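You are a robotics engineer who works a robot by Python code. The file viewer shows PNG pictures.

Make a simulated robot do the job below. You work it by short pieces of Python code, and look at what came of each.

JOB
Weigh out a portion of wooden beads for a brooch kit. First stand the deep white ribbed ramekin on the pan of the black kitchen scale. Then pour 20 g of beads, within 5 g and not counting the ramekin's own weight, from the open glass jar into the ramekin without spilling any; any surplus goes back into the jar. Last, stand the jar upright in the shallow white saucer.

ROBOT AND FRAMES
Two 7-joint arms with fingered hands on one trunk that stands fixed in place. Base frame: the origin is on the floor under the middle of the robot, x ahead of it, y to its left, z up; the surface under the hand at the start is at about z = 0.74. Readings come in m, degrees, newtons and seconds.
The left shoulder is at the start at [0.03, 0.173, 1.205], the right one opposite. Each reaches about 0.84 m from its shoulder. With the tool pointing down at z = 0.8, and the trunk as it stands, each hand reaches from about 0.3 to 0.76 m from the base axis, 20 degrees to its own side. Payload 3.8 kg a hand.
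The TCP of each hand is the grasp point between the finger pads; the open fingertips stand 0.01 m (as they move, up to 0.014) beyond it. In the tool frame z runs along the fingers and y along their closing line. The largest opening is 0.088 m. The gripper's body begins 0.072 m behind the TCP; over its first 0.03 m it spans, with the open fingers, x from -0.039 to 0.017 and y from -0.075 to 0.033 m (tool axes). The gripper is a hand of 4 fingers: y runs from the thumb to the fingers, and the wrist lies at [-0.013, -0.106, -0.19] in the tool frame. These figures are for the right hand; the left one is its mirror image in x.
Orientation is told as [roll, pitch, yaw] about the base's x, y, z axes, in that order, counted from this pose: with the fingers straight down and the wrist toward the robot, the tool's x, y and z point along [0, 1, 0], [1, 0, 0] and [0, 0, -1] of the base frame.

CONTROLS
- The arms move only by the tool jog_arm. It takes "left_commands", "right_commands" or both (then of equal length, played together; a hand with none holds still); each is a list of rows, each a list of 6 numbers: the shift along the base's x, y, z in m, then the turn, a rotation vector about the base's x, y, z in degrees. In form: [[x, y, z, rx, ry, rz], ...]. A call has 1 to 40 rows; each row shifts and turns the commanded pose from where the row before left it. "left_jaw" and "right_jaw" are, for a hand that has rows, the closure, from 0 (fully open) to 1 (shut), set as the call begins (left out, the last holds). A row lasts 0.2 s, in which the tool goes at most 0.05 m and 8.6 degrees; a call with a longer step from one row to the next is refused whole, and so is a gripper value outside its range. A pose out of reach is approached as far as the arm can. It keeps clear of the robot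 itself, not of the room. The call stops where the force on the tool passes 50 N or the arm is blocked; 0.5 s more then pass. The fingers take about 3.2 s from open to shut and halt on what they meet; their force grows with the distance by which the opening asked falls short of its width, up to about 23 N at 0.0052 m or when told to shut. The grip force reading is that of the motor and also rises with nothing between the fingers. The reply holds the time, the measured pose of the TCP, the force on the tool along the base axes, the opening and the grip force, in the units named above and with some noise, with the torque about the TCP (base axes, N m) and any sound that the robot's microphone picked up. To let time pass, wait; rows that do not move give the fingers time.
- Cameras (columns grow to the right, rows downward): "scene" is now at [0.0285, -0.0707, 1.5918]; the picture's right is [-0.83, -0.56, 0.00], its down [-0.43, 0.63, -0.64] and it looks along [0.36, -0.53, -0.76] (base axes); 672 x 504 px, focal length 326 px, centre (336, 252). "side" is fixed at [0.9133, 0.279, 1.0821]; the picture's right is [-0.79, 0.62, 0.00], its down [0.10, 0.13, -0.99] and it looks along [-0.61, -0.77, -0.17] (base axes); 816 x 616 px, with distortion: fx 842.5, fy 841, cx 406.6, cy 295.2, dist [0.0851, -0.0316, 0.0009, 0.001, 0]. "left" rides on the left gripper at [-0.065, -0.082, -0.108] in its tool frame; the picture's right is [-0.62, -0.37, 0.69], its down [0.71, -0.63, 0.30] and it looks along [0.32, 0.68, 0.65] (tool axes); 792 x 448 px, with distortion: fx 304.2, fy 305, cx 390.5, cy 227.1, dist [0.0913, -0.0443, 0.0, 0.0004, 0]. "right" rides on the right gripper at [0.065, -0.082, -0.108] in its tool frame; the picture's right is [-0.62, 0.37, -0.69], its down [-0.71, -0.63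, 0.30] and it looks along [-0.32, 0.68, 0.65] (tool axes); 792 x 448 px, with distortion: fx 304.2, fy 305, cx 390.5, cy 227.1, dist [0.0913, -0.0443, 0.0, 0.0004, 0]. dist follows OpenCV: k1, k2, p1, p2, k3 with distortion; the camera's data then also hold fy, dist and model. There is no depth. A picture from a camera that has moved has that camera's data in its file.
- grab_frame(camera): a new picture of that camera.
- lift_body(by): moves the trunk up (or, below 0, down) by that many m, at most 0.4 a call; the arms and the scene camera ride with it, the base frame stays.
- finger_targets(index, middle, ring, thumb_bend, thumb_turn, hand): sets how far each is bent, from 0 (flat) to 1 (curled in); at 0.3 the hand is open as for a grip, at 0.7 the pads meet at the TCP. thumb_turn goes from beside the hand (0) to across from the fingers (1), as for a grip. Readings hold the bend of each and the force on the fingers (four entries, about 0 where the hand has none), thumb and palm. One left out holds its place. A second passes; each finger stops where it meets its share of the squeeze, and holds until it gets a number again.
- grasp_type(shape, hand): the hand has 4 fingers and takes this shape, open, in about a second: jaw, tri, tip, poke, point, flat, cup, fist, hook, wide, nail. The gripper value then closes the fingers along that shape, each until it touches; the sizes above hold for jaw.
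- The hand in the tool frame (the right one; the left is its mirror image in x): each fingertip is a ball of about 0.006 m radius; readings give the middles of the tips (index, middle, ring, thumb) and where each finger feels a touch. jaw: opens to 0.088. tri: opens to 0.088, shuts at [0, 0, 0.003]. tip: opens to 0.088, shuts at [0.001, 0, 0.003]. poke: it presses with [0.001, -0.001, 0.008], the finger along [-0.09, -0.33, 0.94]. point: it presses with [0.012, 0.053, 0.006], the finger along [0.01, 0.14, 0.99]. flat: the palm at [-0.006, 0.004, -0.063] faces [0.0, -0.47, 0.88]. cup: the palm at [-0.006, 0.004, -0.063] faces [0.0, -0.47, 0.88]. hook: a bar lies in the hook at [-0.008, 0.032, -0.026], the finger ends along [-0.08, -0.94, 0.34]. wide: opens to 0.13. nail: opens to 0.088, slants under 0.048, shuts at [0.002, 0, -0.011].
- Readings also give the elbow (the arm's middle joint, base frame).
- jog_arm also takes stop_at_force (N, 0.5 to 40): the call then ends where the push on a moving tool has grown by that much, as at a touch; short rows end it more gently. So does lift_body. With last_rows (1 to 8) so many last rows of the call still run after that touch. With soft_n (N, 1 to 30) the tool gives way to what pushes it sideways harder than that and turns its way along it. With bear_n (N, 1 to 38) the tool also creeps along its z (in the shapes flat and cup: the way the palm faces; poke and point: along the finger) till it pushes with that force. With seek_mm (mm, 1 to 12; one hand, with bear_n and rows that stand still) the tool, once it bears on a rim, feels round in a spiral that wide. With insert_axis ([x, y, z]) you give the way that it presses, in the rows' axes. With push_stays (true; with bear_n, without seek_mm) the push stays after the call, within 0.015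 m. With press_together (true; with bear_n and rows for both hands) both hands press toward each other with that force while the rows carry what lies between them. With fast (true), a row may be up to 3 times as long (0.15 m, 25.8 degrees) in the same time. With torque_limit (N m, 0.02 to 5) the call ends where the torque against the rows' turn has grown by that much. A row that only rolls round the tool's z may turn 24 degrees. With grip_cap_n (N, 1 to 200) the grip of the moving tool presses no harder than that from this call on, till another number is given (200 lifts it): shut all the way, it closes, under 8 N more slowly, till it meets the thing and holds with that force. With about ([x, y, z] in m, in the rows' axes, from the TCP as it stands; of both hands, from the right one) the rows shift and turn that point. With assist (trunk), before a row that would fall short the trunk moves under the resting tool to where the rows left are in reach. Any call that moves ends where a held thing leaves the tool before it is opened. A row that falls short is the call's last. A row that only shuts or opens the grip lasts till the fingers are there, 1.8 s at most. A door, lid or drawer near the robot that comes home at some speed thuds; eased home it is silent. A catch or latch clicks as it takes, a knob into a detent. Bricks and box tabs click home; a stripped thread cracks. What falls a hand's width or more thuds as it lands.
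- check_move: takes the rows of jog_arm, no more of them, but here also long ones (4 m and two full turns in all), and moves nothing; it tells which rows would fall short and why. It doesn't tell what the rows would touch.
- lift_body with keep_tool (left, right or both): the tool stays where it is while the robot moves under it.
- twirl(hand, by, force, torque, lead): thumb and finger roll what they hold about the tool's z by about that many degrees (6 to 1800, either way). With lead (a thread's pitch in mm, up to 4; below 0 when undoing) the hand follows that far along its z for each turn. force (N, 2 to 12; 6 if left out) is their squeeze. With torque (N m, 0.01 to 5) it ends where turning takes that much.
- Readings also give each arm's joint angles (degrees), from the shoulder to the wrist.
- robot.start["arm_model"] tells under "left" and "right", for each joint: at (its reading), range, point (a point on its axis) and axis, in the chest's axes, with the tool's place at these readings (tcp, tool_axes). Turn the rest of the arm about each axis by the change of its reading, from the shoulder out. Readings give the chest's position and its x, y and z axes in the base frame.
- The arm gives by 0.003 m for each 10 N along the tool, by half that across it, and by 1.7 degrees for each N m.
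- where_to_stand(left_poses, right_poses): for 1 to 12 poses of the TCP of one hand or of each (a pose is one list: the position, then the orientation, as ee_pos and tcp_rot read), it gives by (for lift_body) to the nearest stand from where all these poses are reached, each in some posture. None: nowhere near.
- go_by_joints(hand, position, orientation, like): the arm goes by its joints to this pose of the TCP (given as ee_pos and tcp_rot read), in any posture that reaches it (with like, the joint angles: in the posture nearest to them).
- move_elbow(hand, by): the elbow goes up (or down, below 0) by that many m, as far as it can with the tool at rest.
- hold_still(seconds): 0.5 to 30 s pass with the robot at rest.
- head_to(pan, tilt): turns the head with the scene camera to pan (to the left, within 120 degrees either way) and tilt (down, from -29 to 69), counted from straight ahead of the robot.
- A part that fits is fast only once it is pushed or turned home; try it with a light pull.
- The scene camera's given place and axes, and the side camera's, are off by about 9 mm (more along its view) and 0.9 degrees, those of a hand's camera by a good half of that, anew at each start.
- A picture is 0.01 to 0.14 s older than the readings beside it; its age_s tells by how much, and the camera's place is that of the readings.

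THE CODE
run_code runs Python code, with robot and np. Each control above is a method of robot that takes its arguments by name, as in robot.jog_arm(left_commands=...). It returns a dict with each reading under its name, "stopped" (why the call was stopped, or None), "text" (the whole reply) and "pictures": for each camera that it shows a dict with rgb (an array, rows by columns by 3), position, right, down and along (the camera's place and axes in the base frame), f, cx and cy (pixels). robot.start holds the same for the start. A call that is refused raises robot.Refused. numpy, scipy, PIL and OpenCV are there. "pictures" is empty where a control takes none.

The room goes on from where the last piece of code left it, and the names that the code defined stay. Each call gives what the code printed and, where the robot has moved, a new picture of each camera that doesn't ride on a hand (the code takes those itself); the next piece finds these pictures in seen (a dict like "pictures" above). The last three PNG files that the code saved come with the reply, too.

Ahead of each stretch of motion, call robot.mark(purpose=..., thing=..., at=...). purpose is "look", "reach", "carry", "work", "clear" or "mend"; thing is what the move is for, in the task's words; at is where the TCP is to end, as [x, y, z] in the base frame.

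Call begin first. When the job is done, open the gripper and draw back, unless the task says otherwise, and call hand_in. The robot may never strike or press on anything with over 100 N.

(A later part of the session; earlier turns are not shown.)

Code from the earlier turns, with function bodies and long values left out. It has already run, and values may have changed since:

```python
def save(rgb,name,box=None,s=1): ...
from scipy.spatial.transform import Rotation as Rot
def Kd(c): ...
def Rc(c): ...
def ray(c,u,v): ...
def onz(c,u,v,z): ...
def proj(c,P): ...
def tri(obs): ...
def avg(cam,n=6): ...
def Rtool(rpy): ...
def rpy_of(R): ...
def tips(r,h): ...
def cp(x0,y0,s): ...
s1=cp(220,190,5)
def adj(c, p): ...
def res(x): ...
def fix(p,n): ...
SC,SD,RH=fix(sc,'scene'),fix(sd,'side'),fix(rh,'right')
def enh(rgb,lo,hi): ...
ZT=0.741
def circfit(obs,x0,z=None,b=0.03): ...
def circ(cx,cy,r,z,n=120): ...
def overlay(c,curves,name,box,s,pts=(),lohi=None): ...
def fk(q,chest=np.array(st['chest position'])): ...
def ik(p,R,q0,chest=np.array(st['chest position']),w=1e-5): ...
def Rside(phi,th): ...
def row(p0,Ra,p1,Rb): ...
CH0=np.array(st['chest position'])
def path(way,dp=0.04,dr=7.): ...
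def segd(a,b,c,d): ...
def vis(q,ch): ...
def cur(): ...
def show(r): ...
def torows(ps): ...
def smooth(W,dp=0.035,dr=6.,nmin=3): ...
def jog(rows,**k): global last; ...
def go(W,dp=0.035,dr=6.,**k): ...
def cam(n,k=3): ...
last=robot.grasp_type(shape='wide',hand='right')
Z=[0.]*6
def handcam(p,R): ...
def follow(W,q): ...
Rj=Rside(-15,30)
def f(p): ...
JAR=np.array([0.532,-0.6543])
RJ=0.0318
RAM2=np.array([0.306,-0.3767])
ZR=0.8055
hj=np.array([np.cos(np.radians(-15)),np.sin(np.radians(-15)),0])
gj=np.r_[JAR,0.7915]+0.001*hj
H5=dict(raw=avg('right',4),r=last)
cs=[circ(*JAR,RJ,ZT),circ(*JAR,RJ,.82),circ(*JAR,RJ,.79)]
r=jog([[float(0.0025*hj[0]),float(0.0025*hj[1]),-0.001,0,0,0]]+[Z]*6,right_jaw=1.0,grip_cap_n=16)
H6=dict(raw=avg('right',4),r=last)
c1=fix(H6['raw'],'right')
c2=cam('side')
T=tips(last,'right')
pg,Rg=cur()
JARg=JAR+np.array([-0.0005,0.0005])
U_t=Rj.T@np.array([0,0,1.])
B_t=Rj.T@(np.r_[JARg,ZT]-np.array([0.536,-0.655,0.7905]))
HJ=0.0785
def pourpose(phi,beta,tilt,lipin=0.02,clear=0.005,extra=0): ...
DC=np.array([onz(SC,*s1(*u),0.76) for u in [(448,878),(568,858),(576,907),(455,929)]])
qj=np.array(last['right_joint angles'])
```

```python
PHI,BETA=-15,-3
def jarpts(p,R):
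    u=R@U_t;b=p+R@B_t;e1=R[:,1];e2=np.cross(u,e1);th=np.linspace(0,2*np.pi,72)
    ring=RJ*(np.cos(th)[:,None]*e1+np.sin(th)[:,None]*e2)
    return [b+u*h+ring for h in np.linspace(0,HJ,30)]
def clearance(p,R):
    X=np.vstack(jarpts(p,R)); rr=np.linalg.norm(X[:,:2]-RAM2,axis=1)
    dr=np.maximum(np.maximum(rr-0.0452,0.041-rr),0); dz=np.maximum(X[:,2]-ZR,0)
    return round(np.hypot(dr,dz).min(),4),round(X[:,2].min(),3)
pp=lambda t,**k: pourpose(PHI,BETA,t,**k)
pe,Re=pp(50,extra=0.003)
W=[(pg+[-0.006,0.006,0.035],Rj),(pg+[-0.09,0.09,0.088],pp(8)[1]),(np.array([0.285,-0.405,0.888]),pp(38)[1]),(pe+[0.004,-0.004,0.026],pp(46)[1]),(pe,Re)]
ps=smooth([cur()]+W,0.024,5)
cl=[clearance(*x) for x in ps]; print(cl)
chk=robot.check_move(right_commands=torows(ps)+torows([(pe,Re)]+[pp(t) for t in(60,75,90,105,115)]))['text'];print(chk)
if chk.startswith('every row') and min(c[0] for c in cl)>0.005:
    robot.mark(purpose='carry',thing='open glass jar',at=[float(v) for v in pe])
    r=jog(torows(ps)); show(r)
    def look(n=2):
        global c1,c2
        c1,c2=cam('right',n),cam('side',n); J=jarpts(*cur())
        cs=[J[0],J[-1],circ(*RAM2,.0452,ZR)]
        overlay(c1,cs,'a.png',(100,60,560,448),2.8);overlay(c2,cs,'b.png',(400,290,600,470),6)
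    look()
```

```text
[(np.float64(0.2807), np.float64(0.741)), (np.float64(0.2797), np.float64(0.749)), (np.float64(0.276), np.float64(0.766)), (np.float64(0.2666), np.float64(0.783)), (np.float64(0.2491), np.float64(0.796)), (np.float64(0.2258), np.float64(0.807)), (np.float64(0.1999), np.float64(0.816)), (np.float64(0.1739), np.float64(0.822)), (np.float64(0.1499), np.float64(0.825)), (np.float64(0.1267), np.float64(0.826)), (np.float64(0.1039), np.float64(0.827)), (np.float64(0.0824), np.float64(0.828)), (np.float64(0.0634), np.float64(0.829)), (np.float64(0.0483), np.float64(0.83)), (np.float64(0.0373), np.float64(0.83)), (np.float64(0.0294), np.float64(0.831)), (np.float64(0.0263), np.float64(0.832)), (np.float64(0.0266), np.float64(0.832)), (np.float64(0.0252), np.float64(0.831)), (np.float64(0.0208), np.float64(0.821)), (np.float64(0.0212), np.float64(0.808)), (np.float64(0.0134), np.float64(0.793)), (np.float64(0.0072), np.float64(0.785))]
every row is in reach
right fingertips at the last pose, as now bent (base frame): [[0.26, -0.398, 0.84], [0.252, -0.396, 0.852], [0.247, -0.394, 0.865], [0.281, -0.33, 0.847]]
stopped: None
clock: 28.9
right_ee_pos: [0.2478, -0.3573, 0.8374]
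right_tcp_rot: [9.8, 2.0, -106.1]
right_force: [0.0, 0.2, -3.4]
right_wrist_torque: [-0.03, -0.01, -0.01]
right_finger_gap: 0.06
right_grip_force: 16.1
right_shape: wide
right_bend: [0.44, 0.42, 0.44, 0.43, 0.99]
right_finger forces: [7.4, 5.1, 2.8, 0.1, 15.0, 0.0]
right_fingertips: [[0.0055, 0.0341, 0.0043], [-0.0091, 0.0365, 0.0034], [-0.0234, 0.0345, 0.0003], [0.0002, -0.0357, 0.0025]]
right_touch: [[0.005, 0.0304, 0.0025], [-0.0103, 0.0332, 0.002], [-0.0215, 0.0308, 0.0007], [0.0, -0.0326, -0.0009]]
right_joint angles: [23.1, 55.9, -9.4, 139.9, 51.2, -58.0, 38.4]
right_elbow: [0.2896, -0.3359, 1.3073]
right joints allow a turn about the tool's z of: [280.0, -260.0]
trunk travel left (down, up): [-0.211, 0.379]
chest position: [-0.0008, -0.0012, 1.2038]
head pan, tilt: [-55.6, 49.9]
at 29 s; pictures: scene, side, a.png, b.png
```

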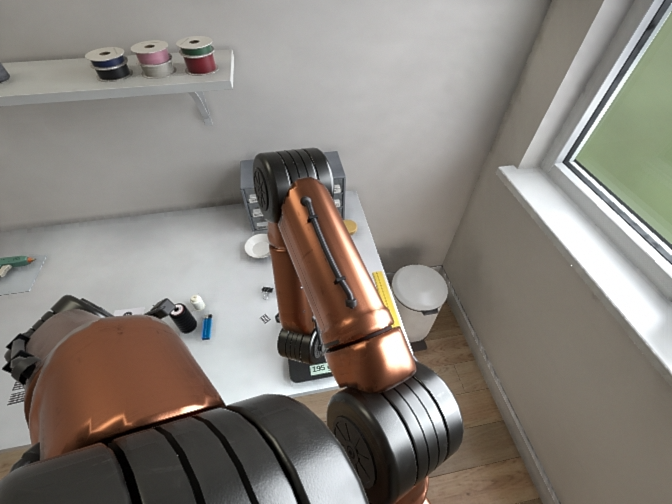

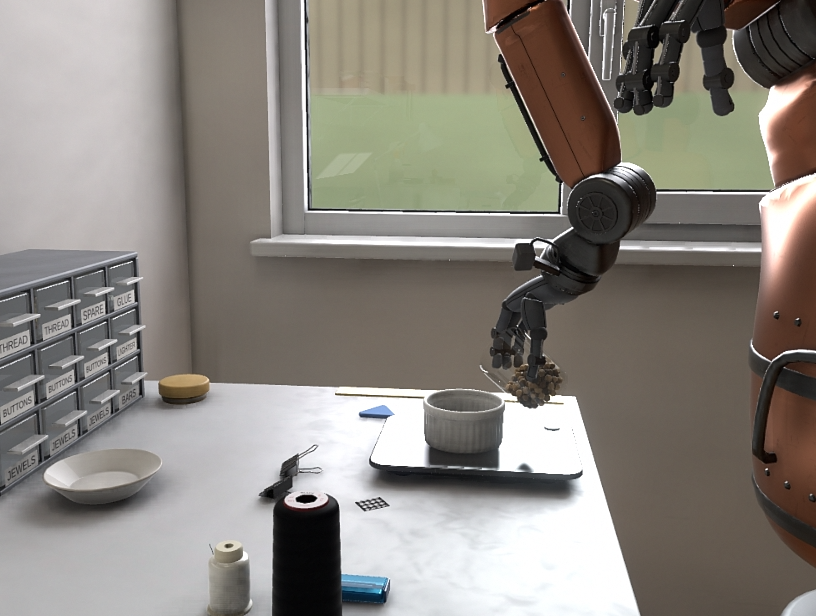

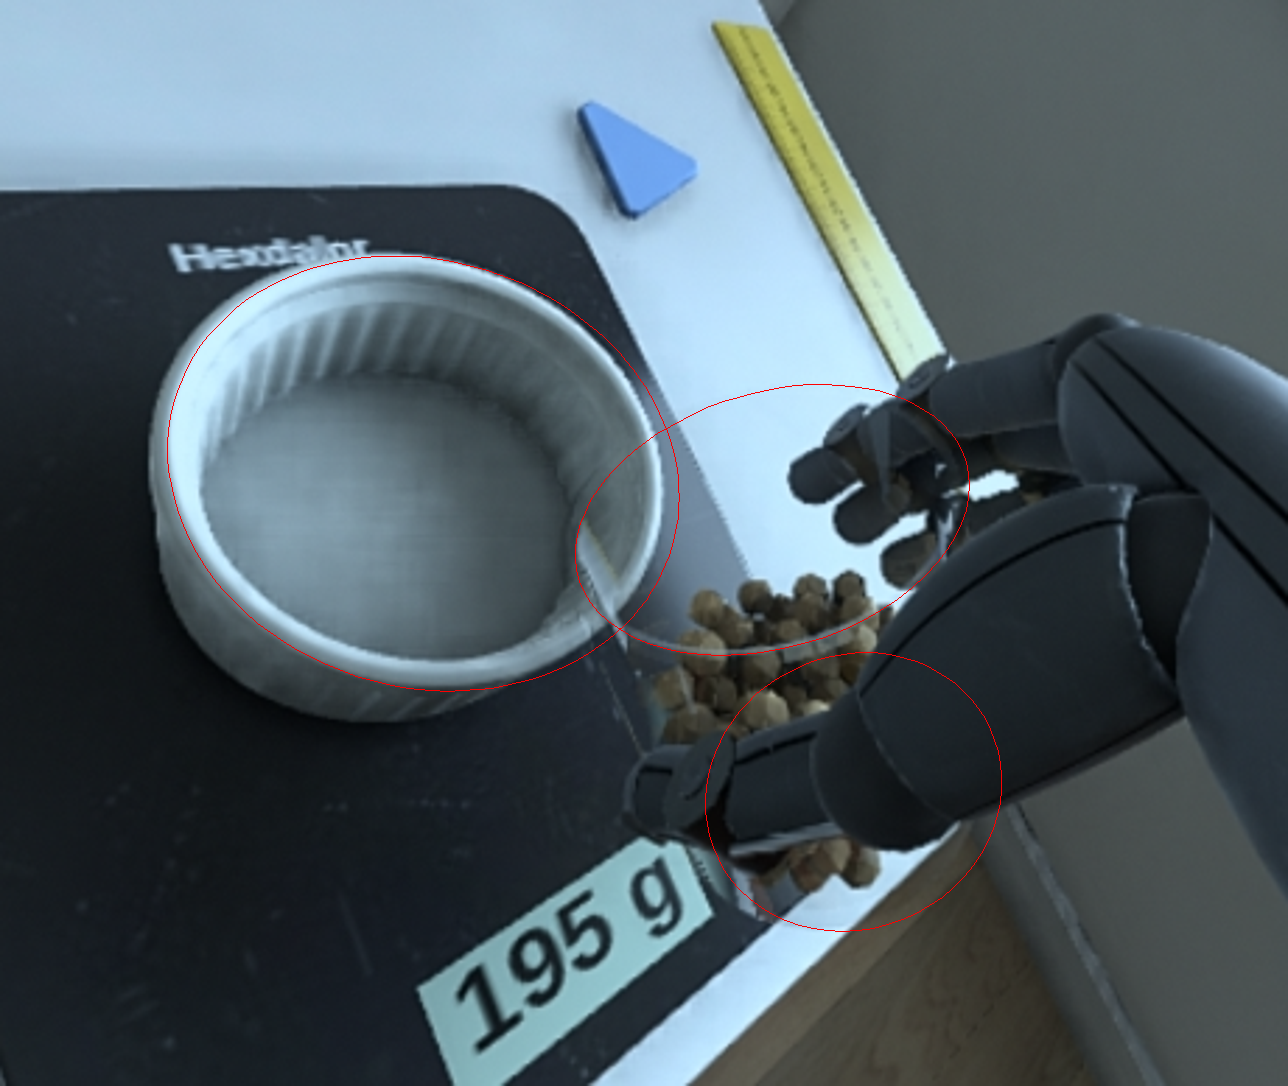

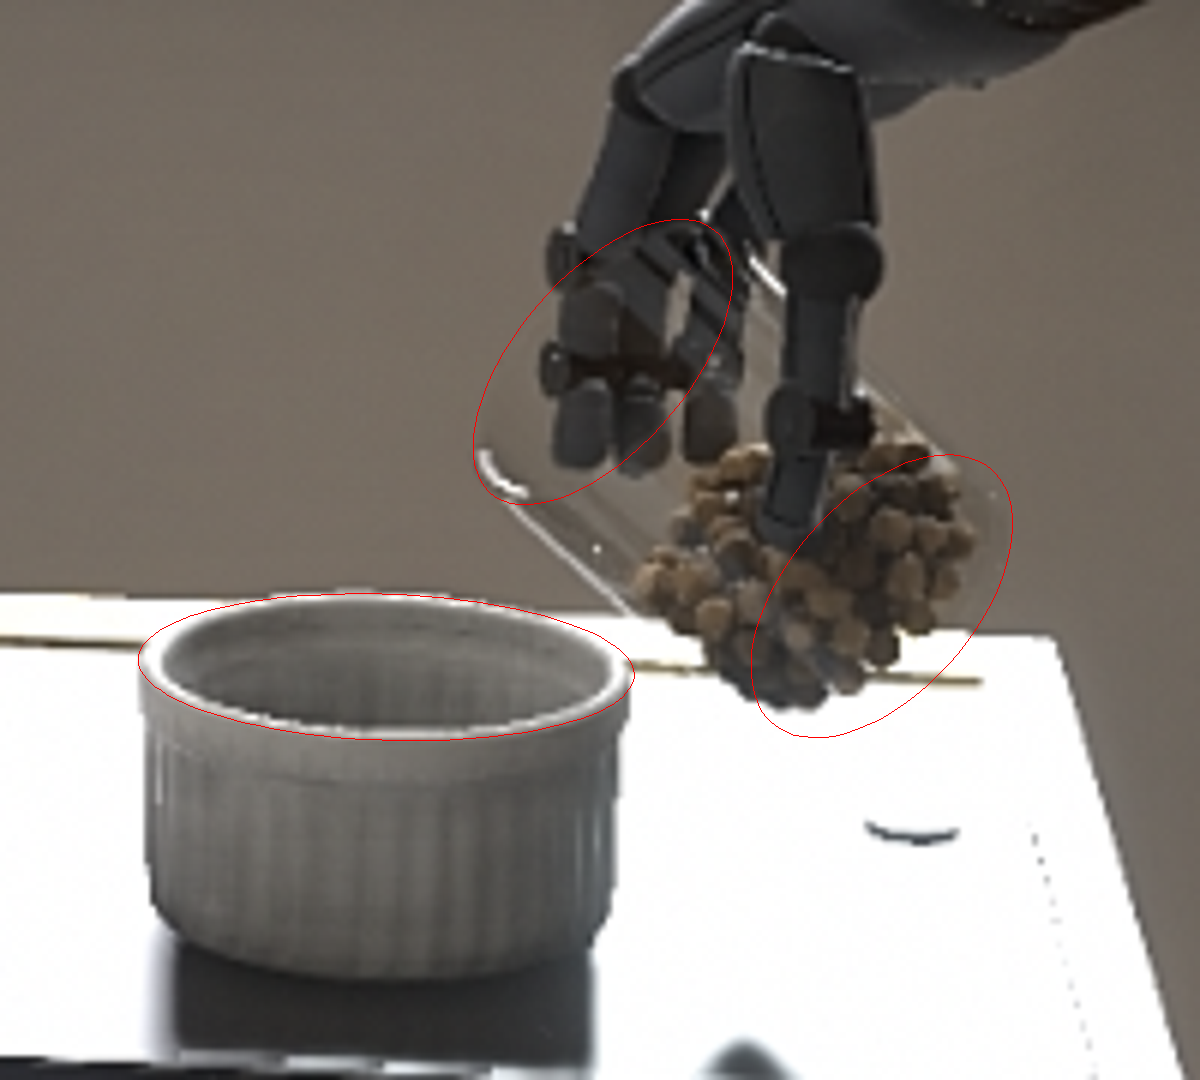

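```python
cmd=(pe,Re); tilt=50.
def tilt_to(t,step=1.0,hold=0,lipin=0.024,**k):
    global cmd,tilt
    n=max(1,int(np.ceil(abs(t-tilt)/step))); off=cmd[0]-pp(tilt,lipin=lipin,**k)[0]
    ps=[cmd]
    for i in range(1,n+1):
        p,R=pp(tilt+(t-tilt)*i/n,lipin=lipin,**k); ps.append((p+off*(1-i/n),R))
    r=jog(torows(ps)+[Z]*hold); cmd=ps[-1]; tilt=t
    u=cur()[1]@U_t
    print('tilt',t,round(np.degrees(np.arccos(u[2])),1),r['stopped'],r['clock'],cur()[0]-cmd[0],r['right_finger forces'],[l for l in r['text'].split('\n') if 'sound' in l or 'heard' in l])
    return r
robot.mark(purpose='work',thing='wooden beads from the glass jar into the ramekin',at=[float(v) for v in pp(92,lipin=0.024)[0]])
tilt_to(70,2.0); look()
```

```text
tilt 70 70.2 None 31.5 [-0.0001  0.0012 -0.0002] [7.4, 5.1, 2.7, 0.0, 15.2, 0.0] []
at 32 s; pictures: scene, side, a.png, b.png
```

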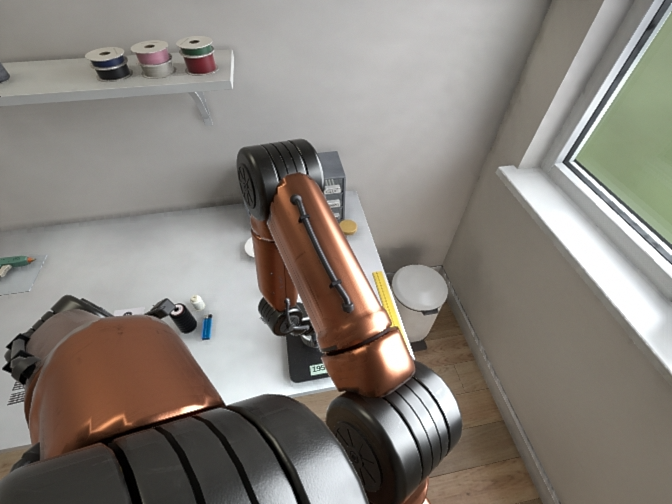

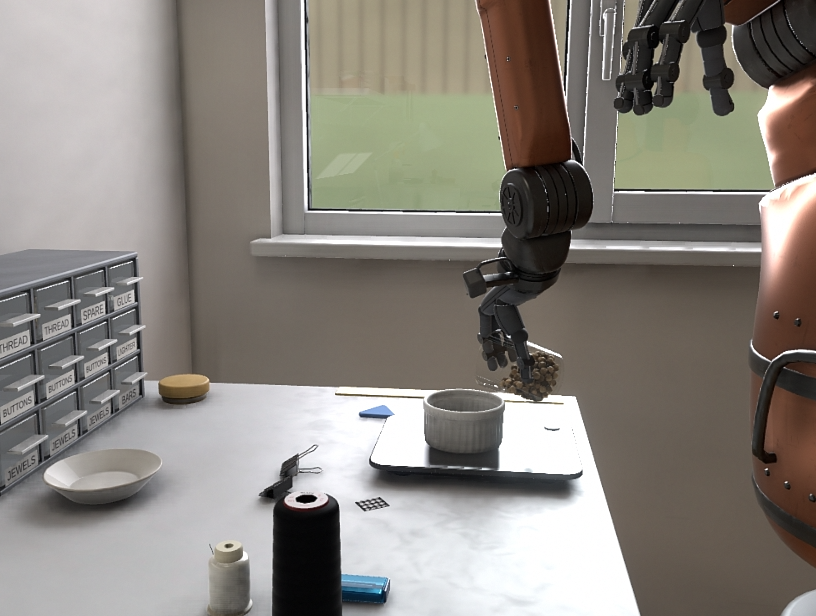

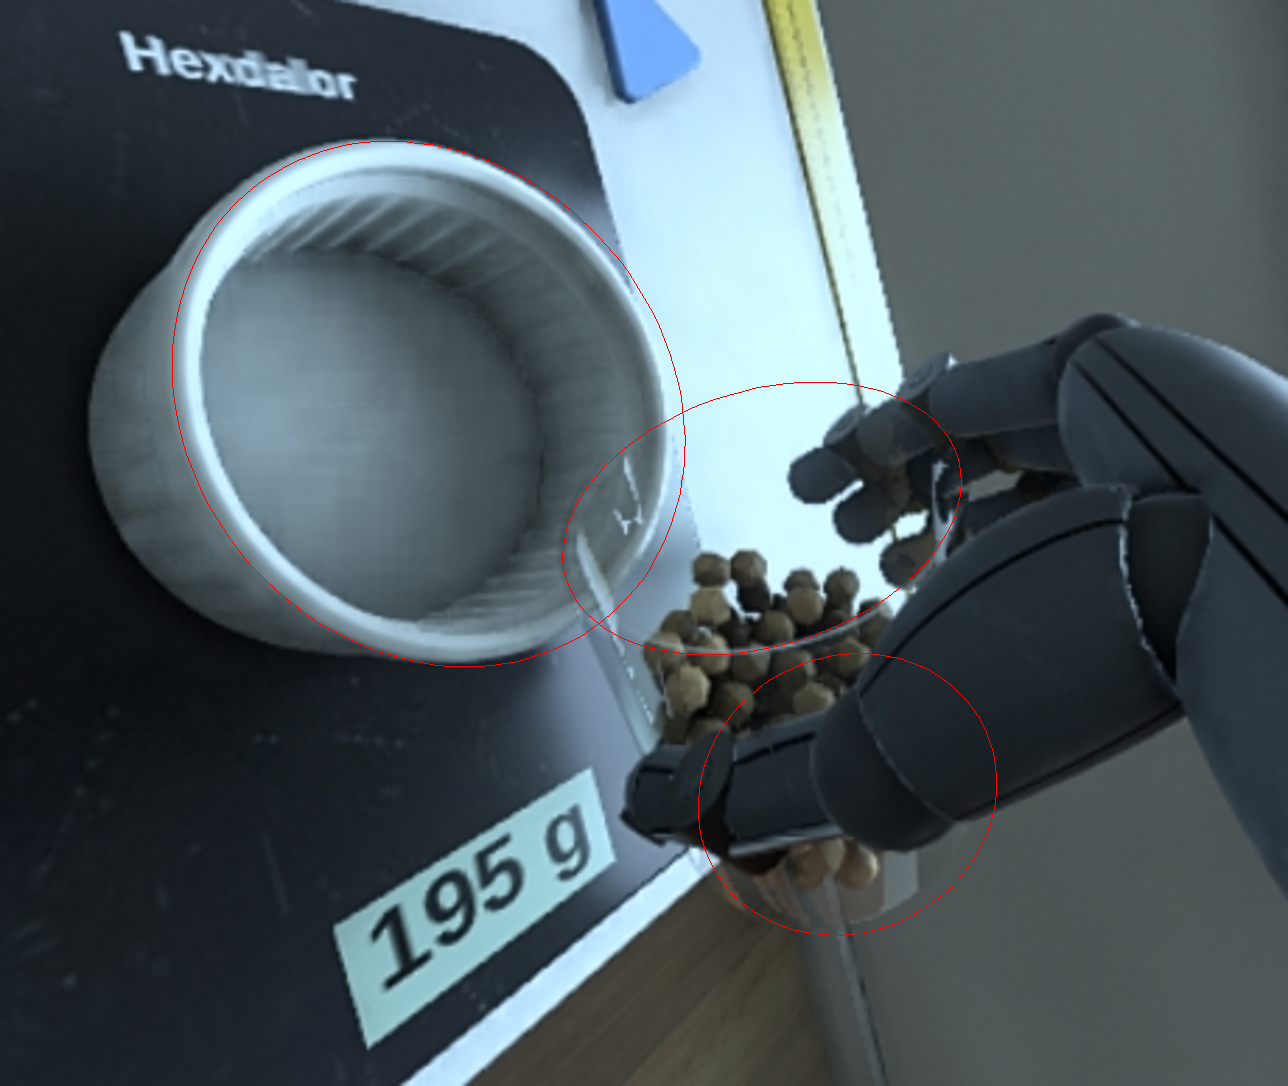

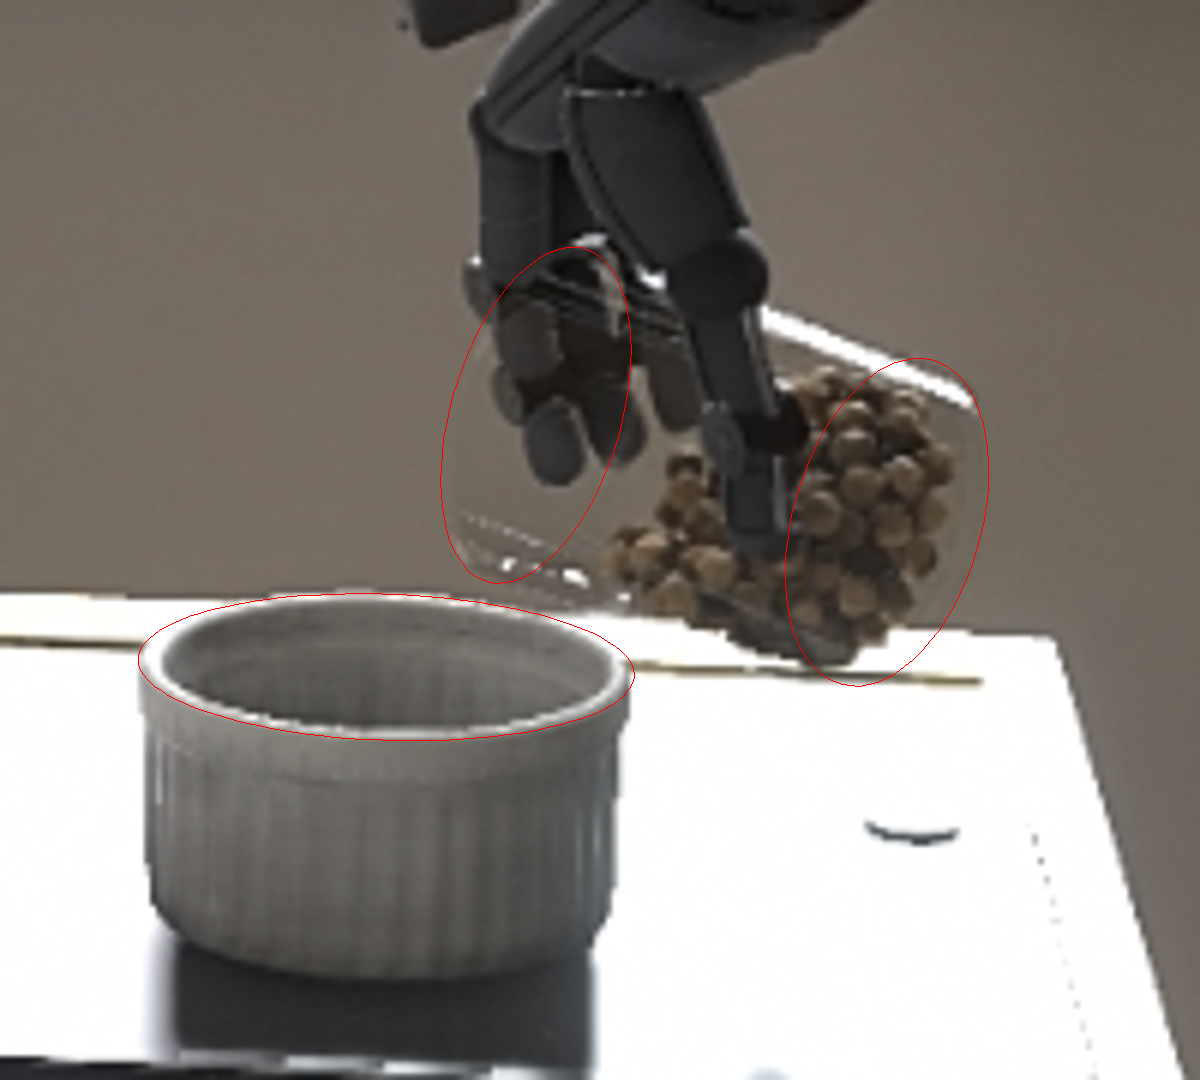

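```python
def look(n=1):
    global c1,c2
    c1,c2=cam('right',n),cam('side',n); J=jarpts(*cur())
    overlay(c1,[],'a.png',(60,30,500,448),2.4);overlay(c2,[J[-1]],'b.png',(410,310,580,460),6)
tilt_to(81,1.0,lipin=0.028); look()
```

```text
tilt 81 81.2 None 34.4 [-0.0009  0.0011 -0.0002] [7.5, 5.1, 2.6, 0.0, 15.0, 0.0] []
at 35 s; pictures: scene, side, a.png, b.png
```

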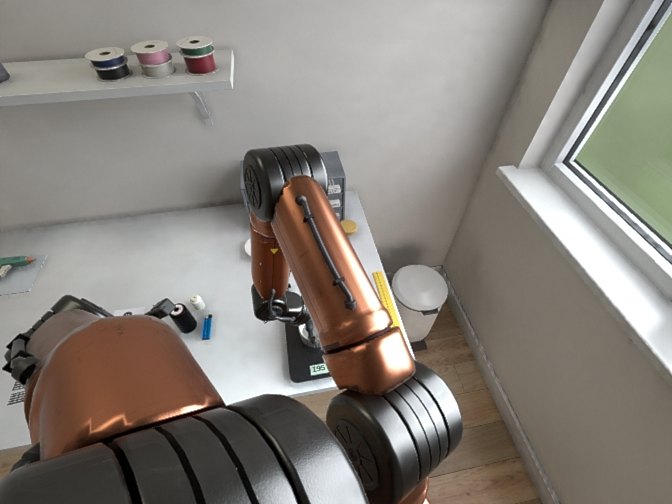

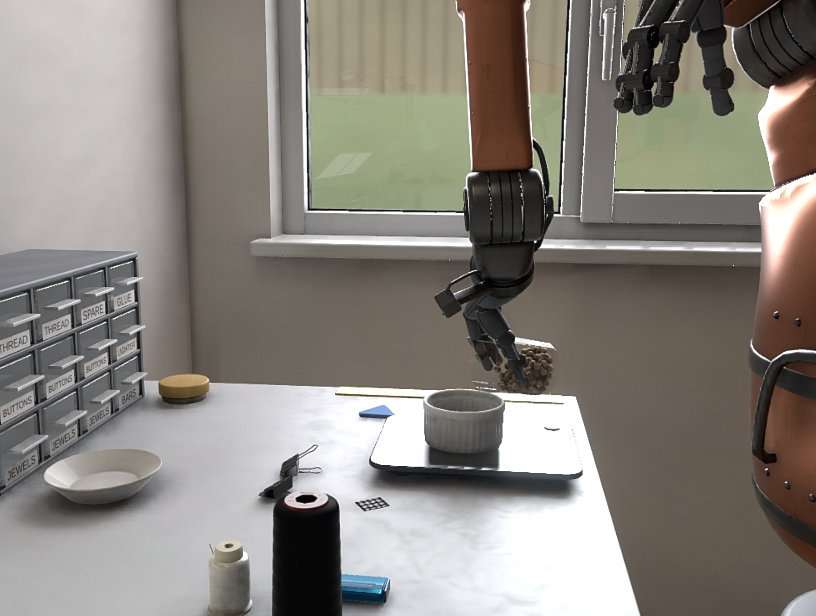

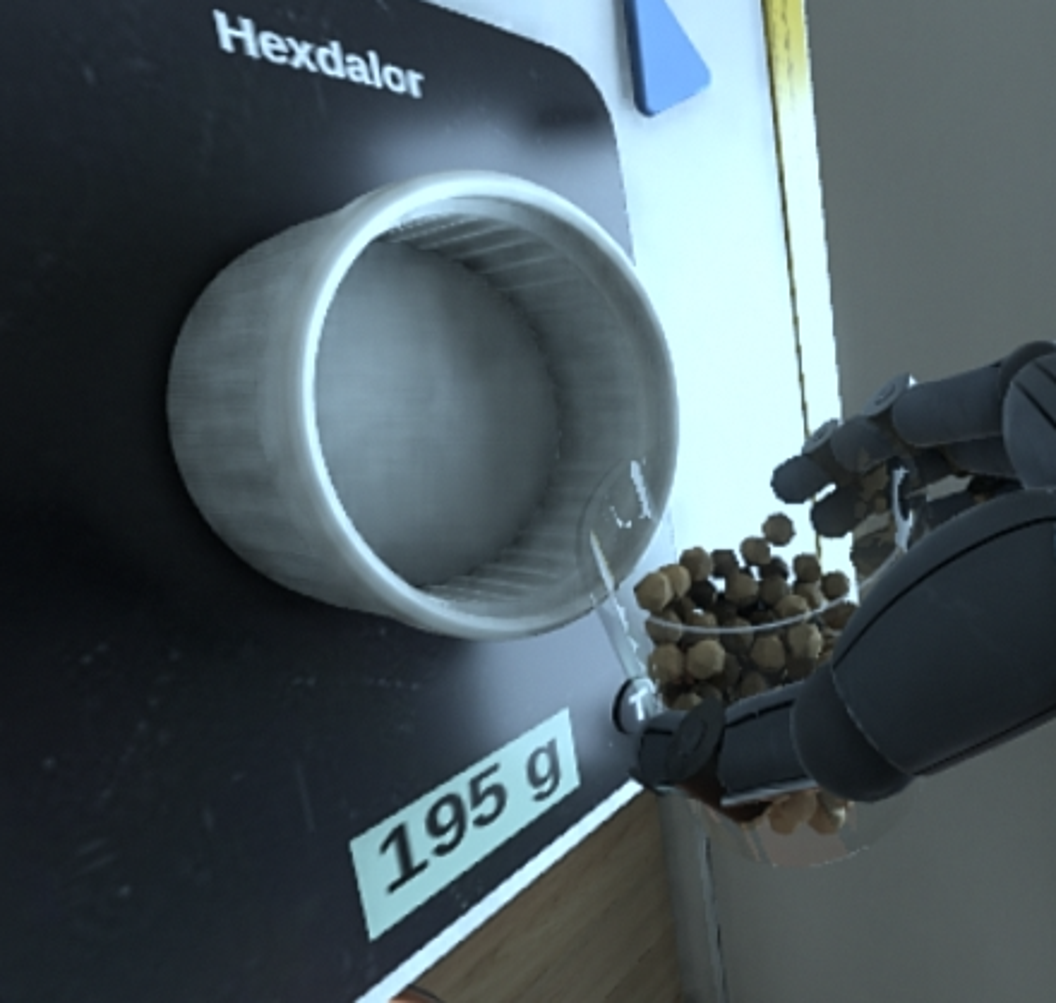

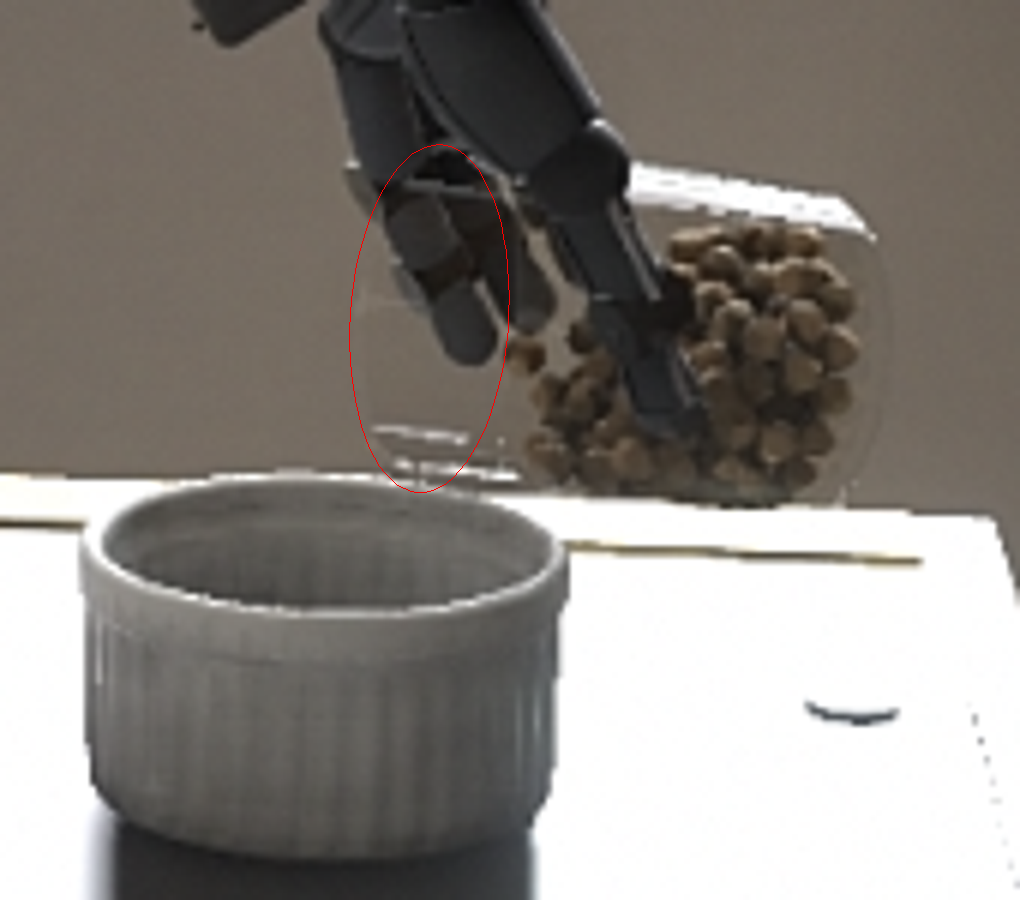

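```python
tilt_to(88,0.8,lipin=0.028); look()
```

```text
tilt 88 87.9 None 37.0 [0.0007 0.0005 0.0001] [7.9, 4.7, 2.0, 0.0, 14.6, 0.1] []
at 37 s; pictures: scene, side, a.png, b.png
```

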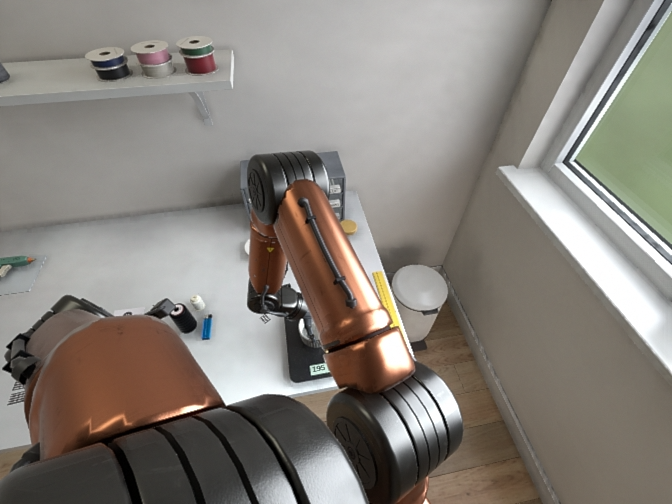

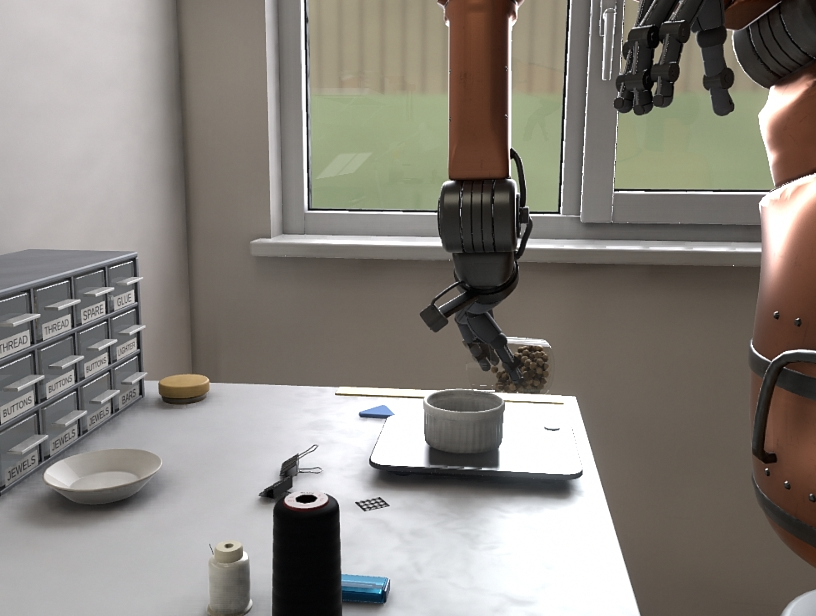

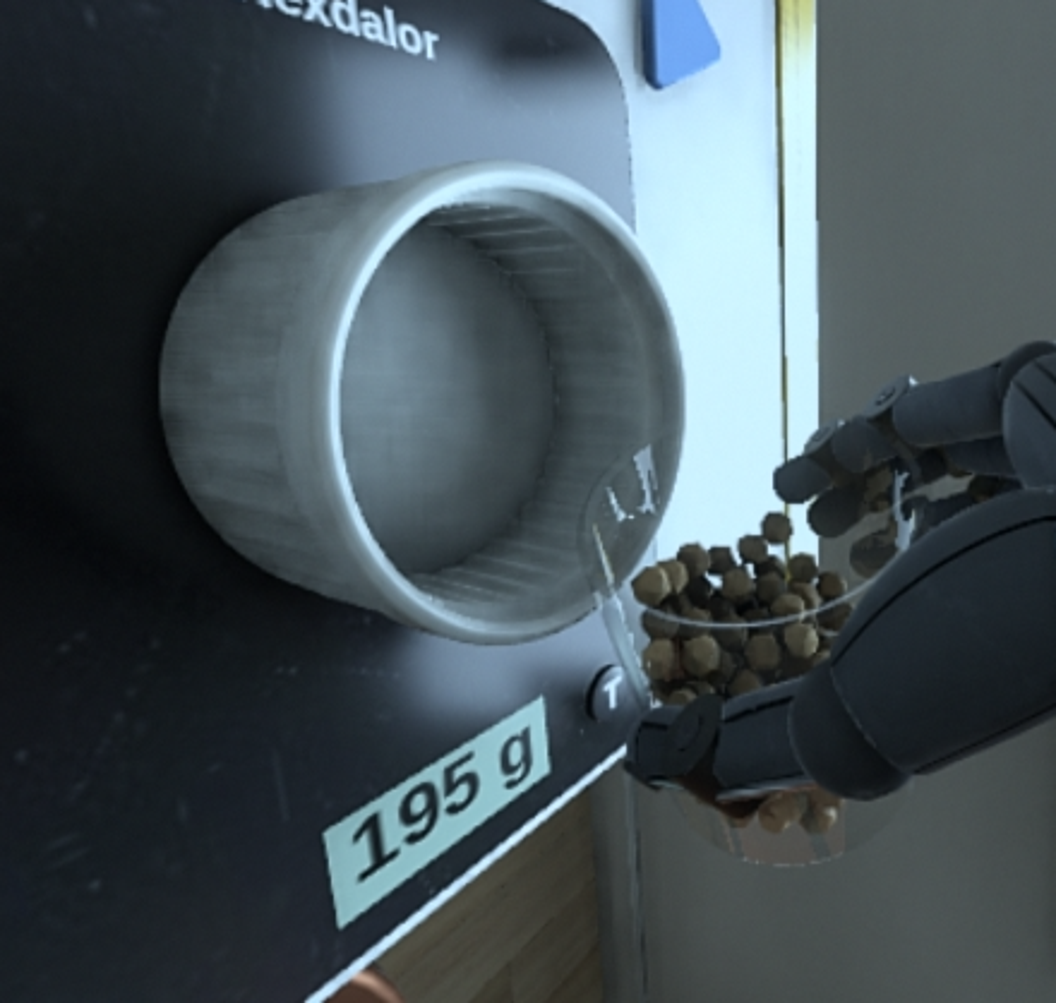

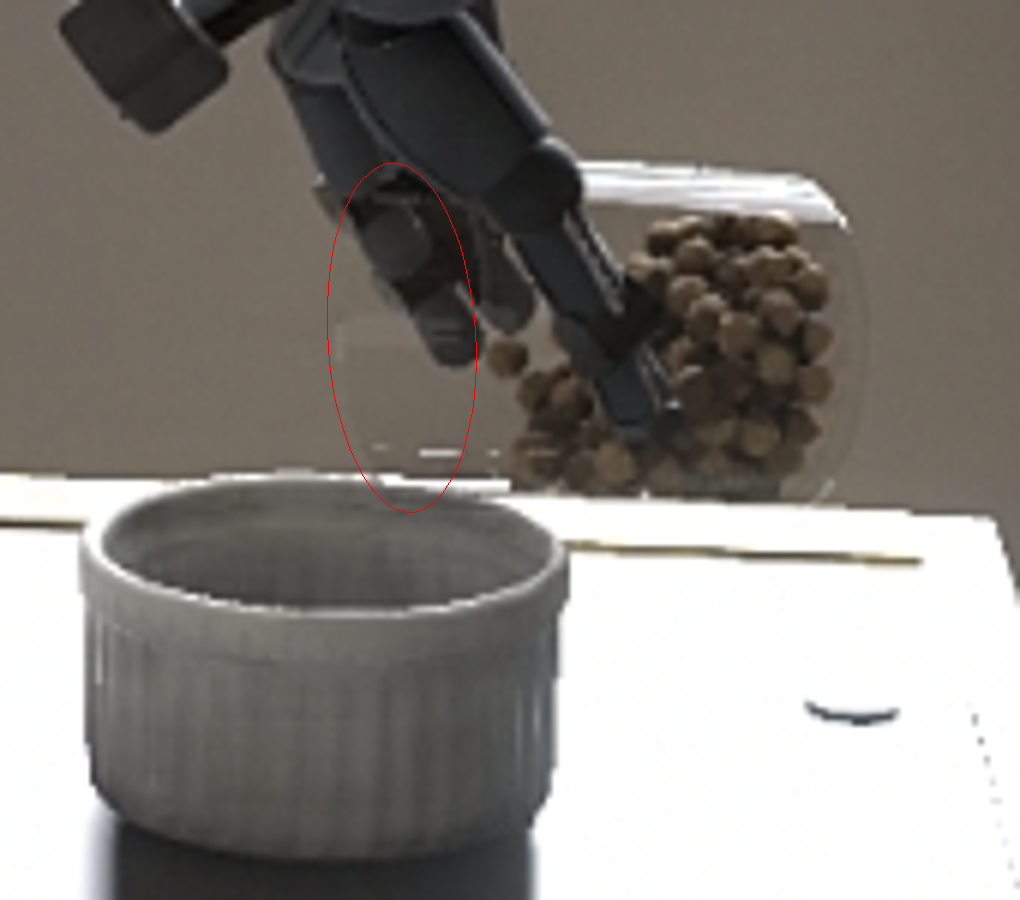

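```python
tilt_to(94,0.7,lipin=0.028); look()
```

```text
tilt 94 94.2 None 39.4 [-0.0001  0.0009  0.0011] [7.6, 5.5, 2.8, 0.0, 15.4, 0.1] []
at 39 s; pictures: scene, side, a.png, b.png
```

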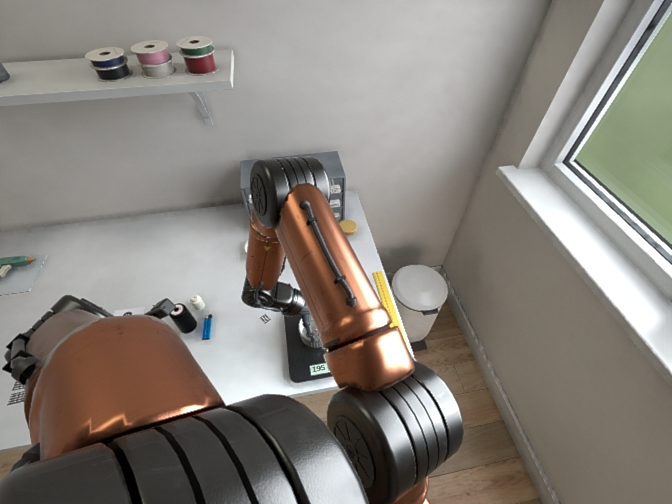

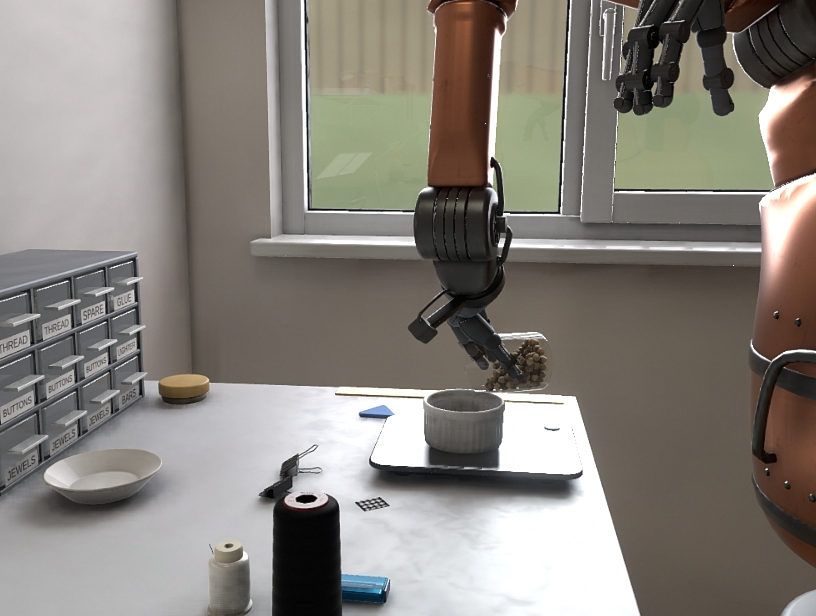

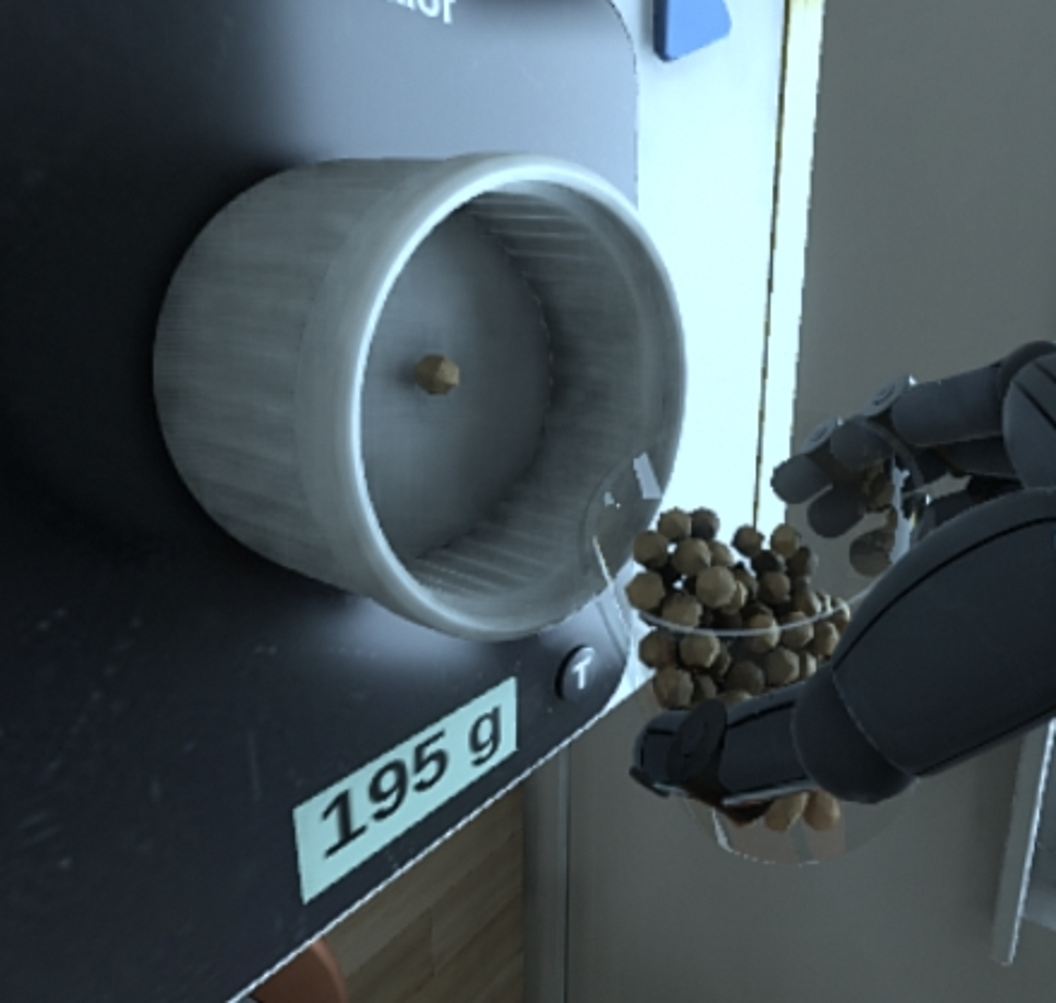

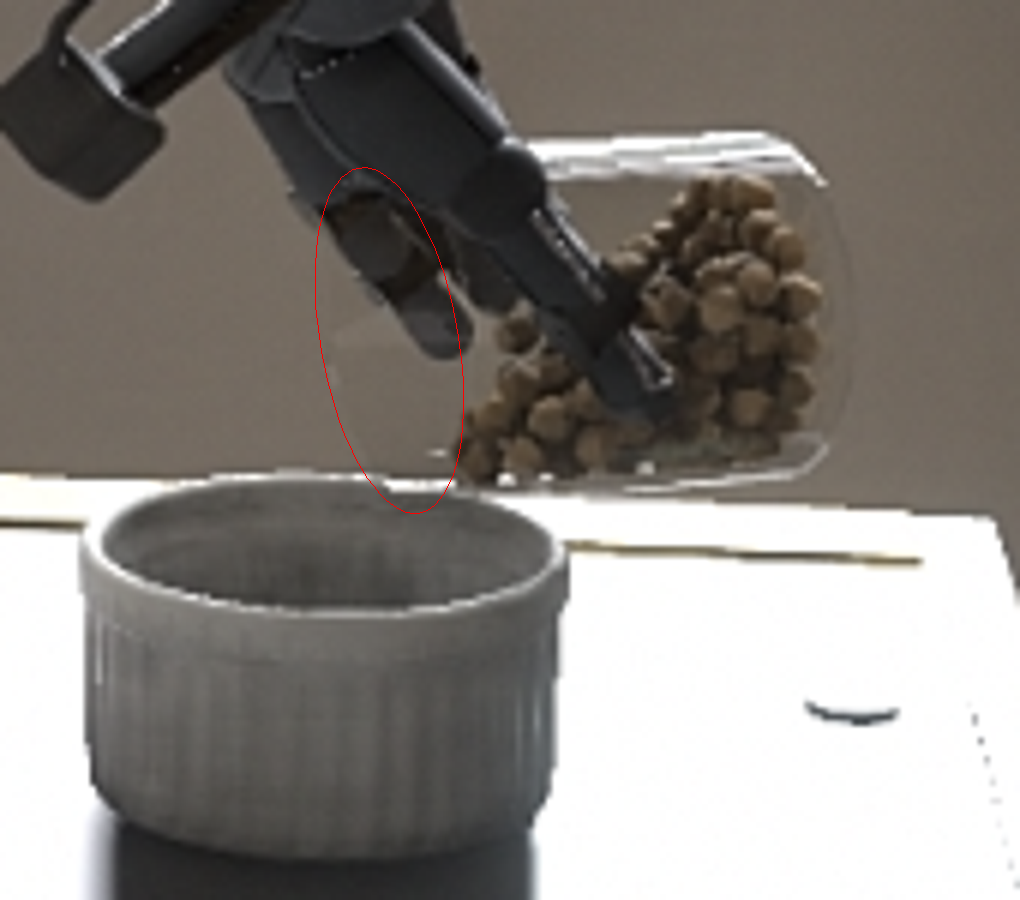

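```python
tilt_to(97,0.5,lipin=0.028,clear=0.004); look()
```

```text
tilt 97 97.0 None 40.8 [-0.0012 -0.0004  0.0001] [7.6, 5.1, 2.4, 0.0, 15.0, 0.0] []
at 41 s; pictures: scene, side, a.png, b.png
```

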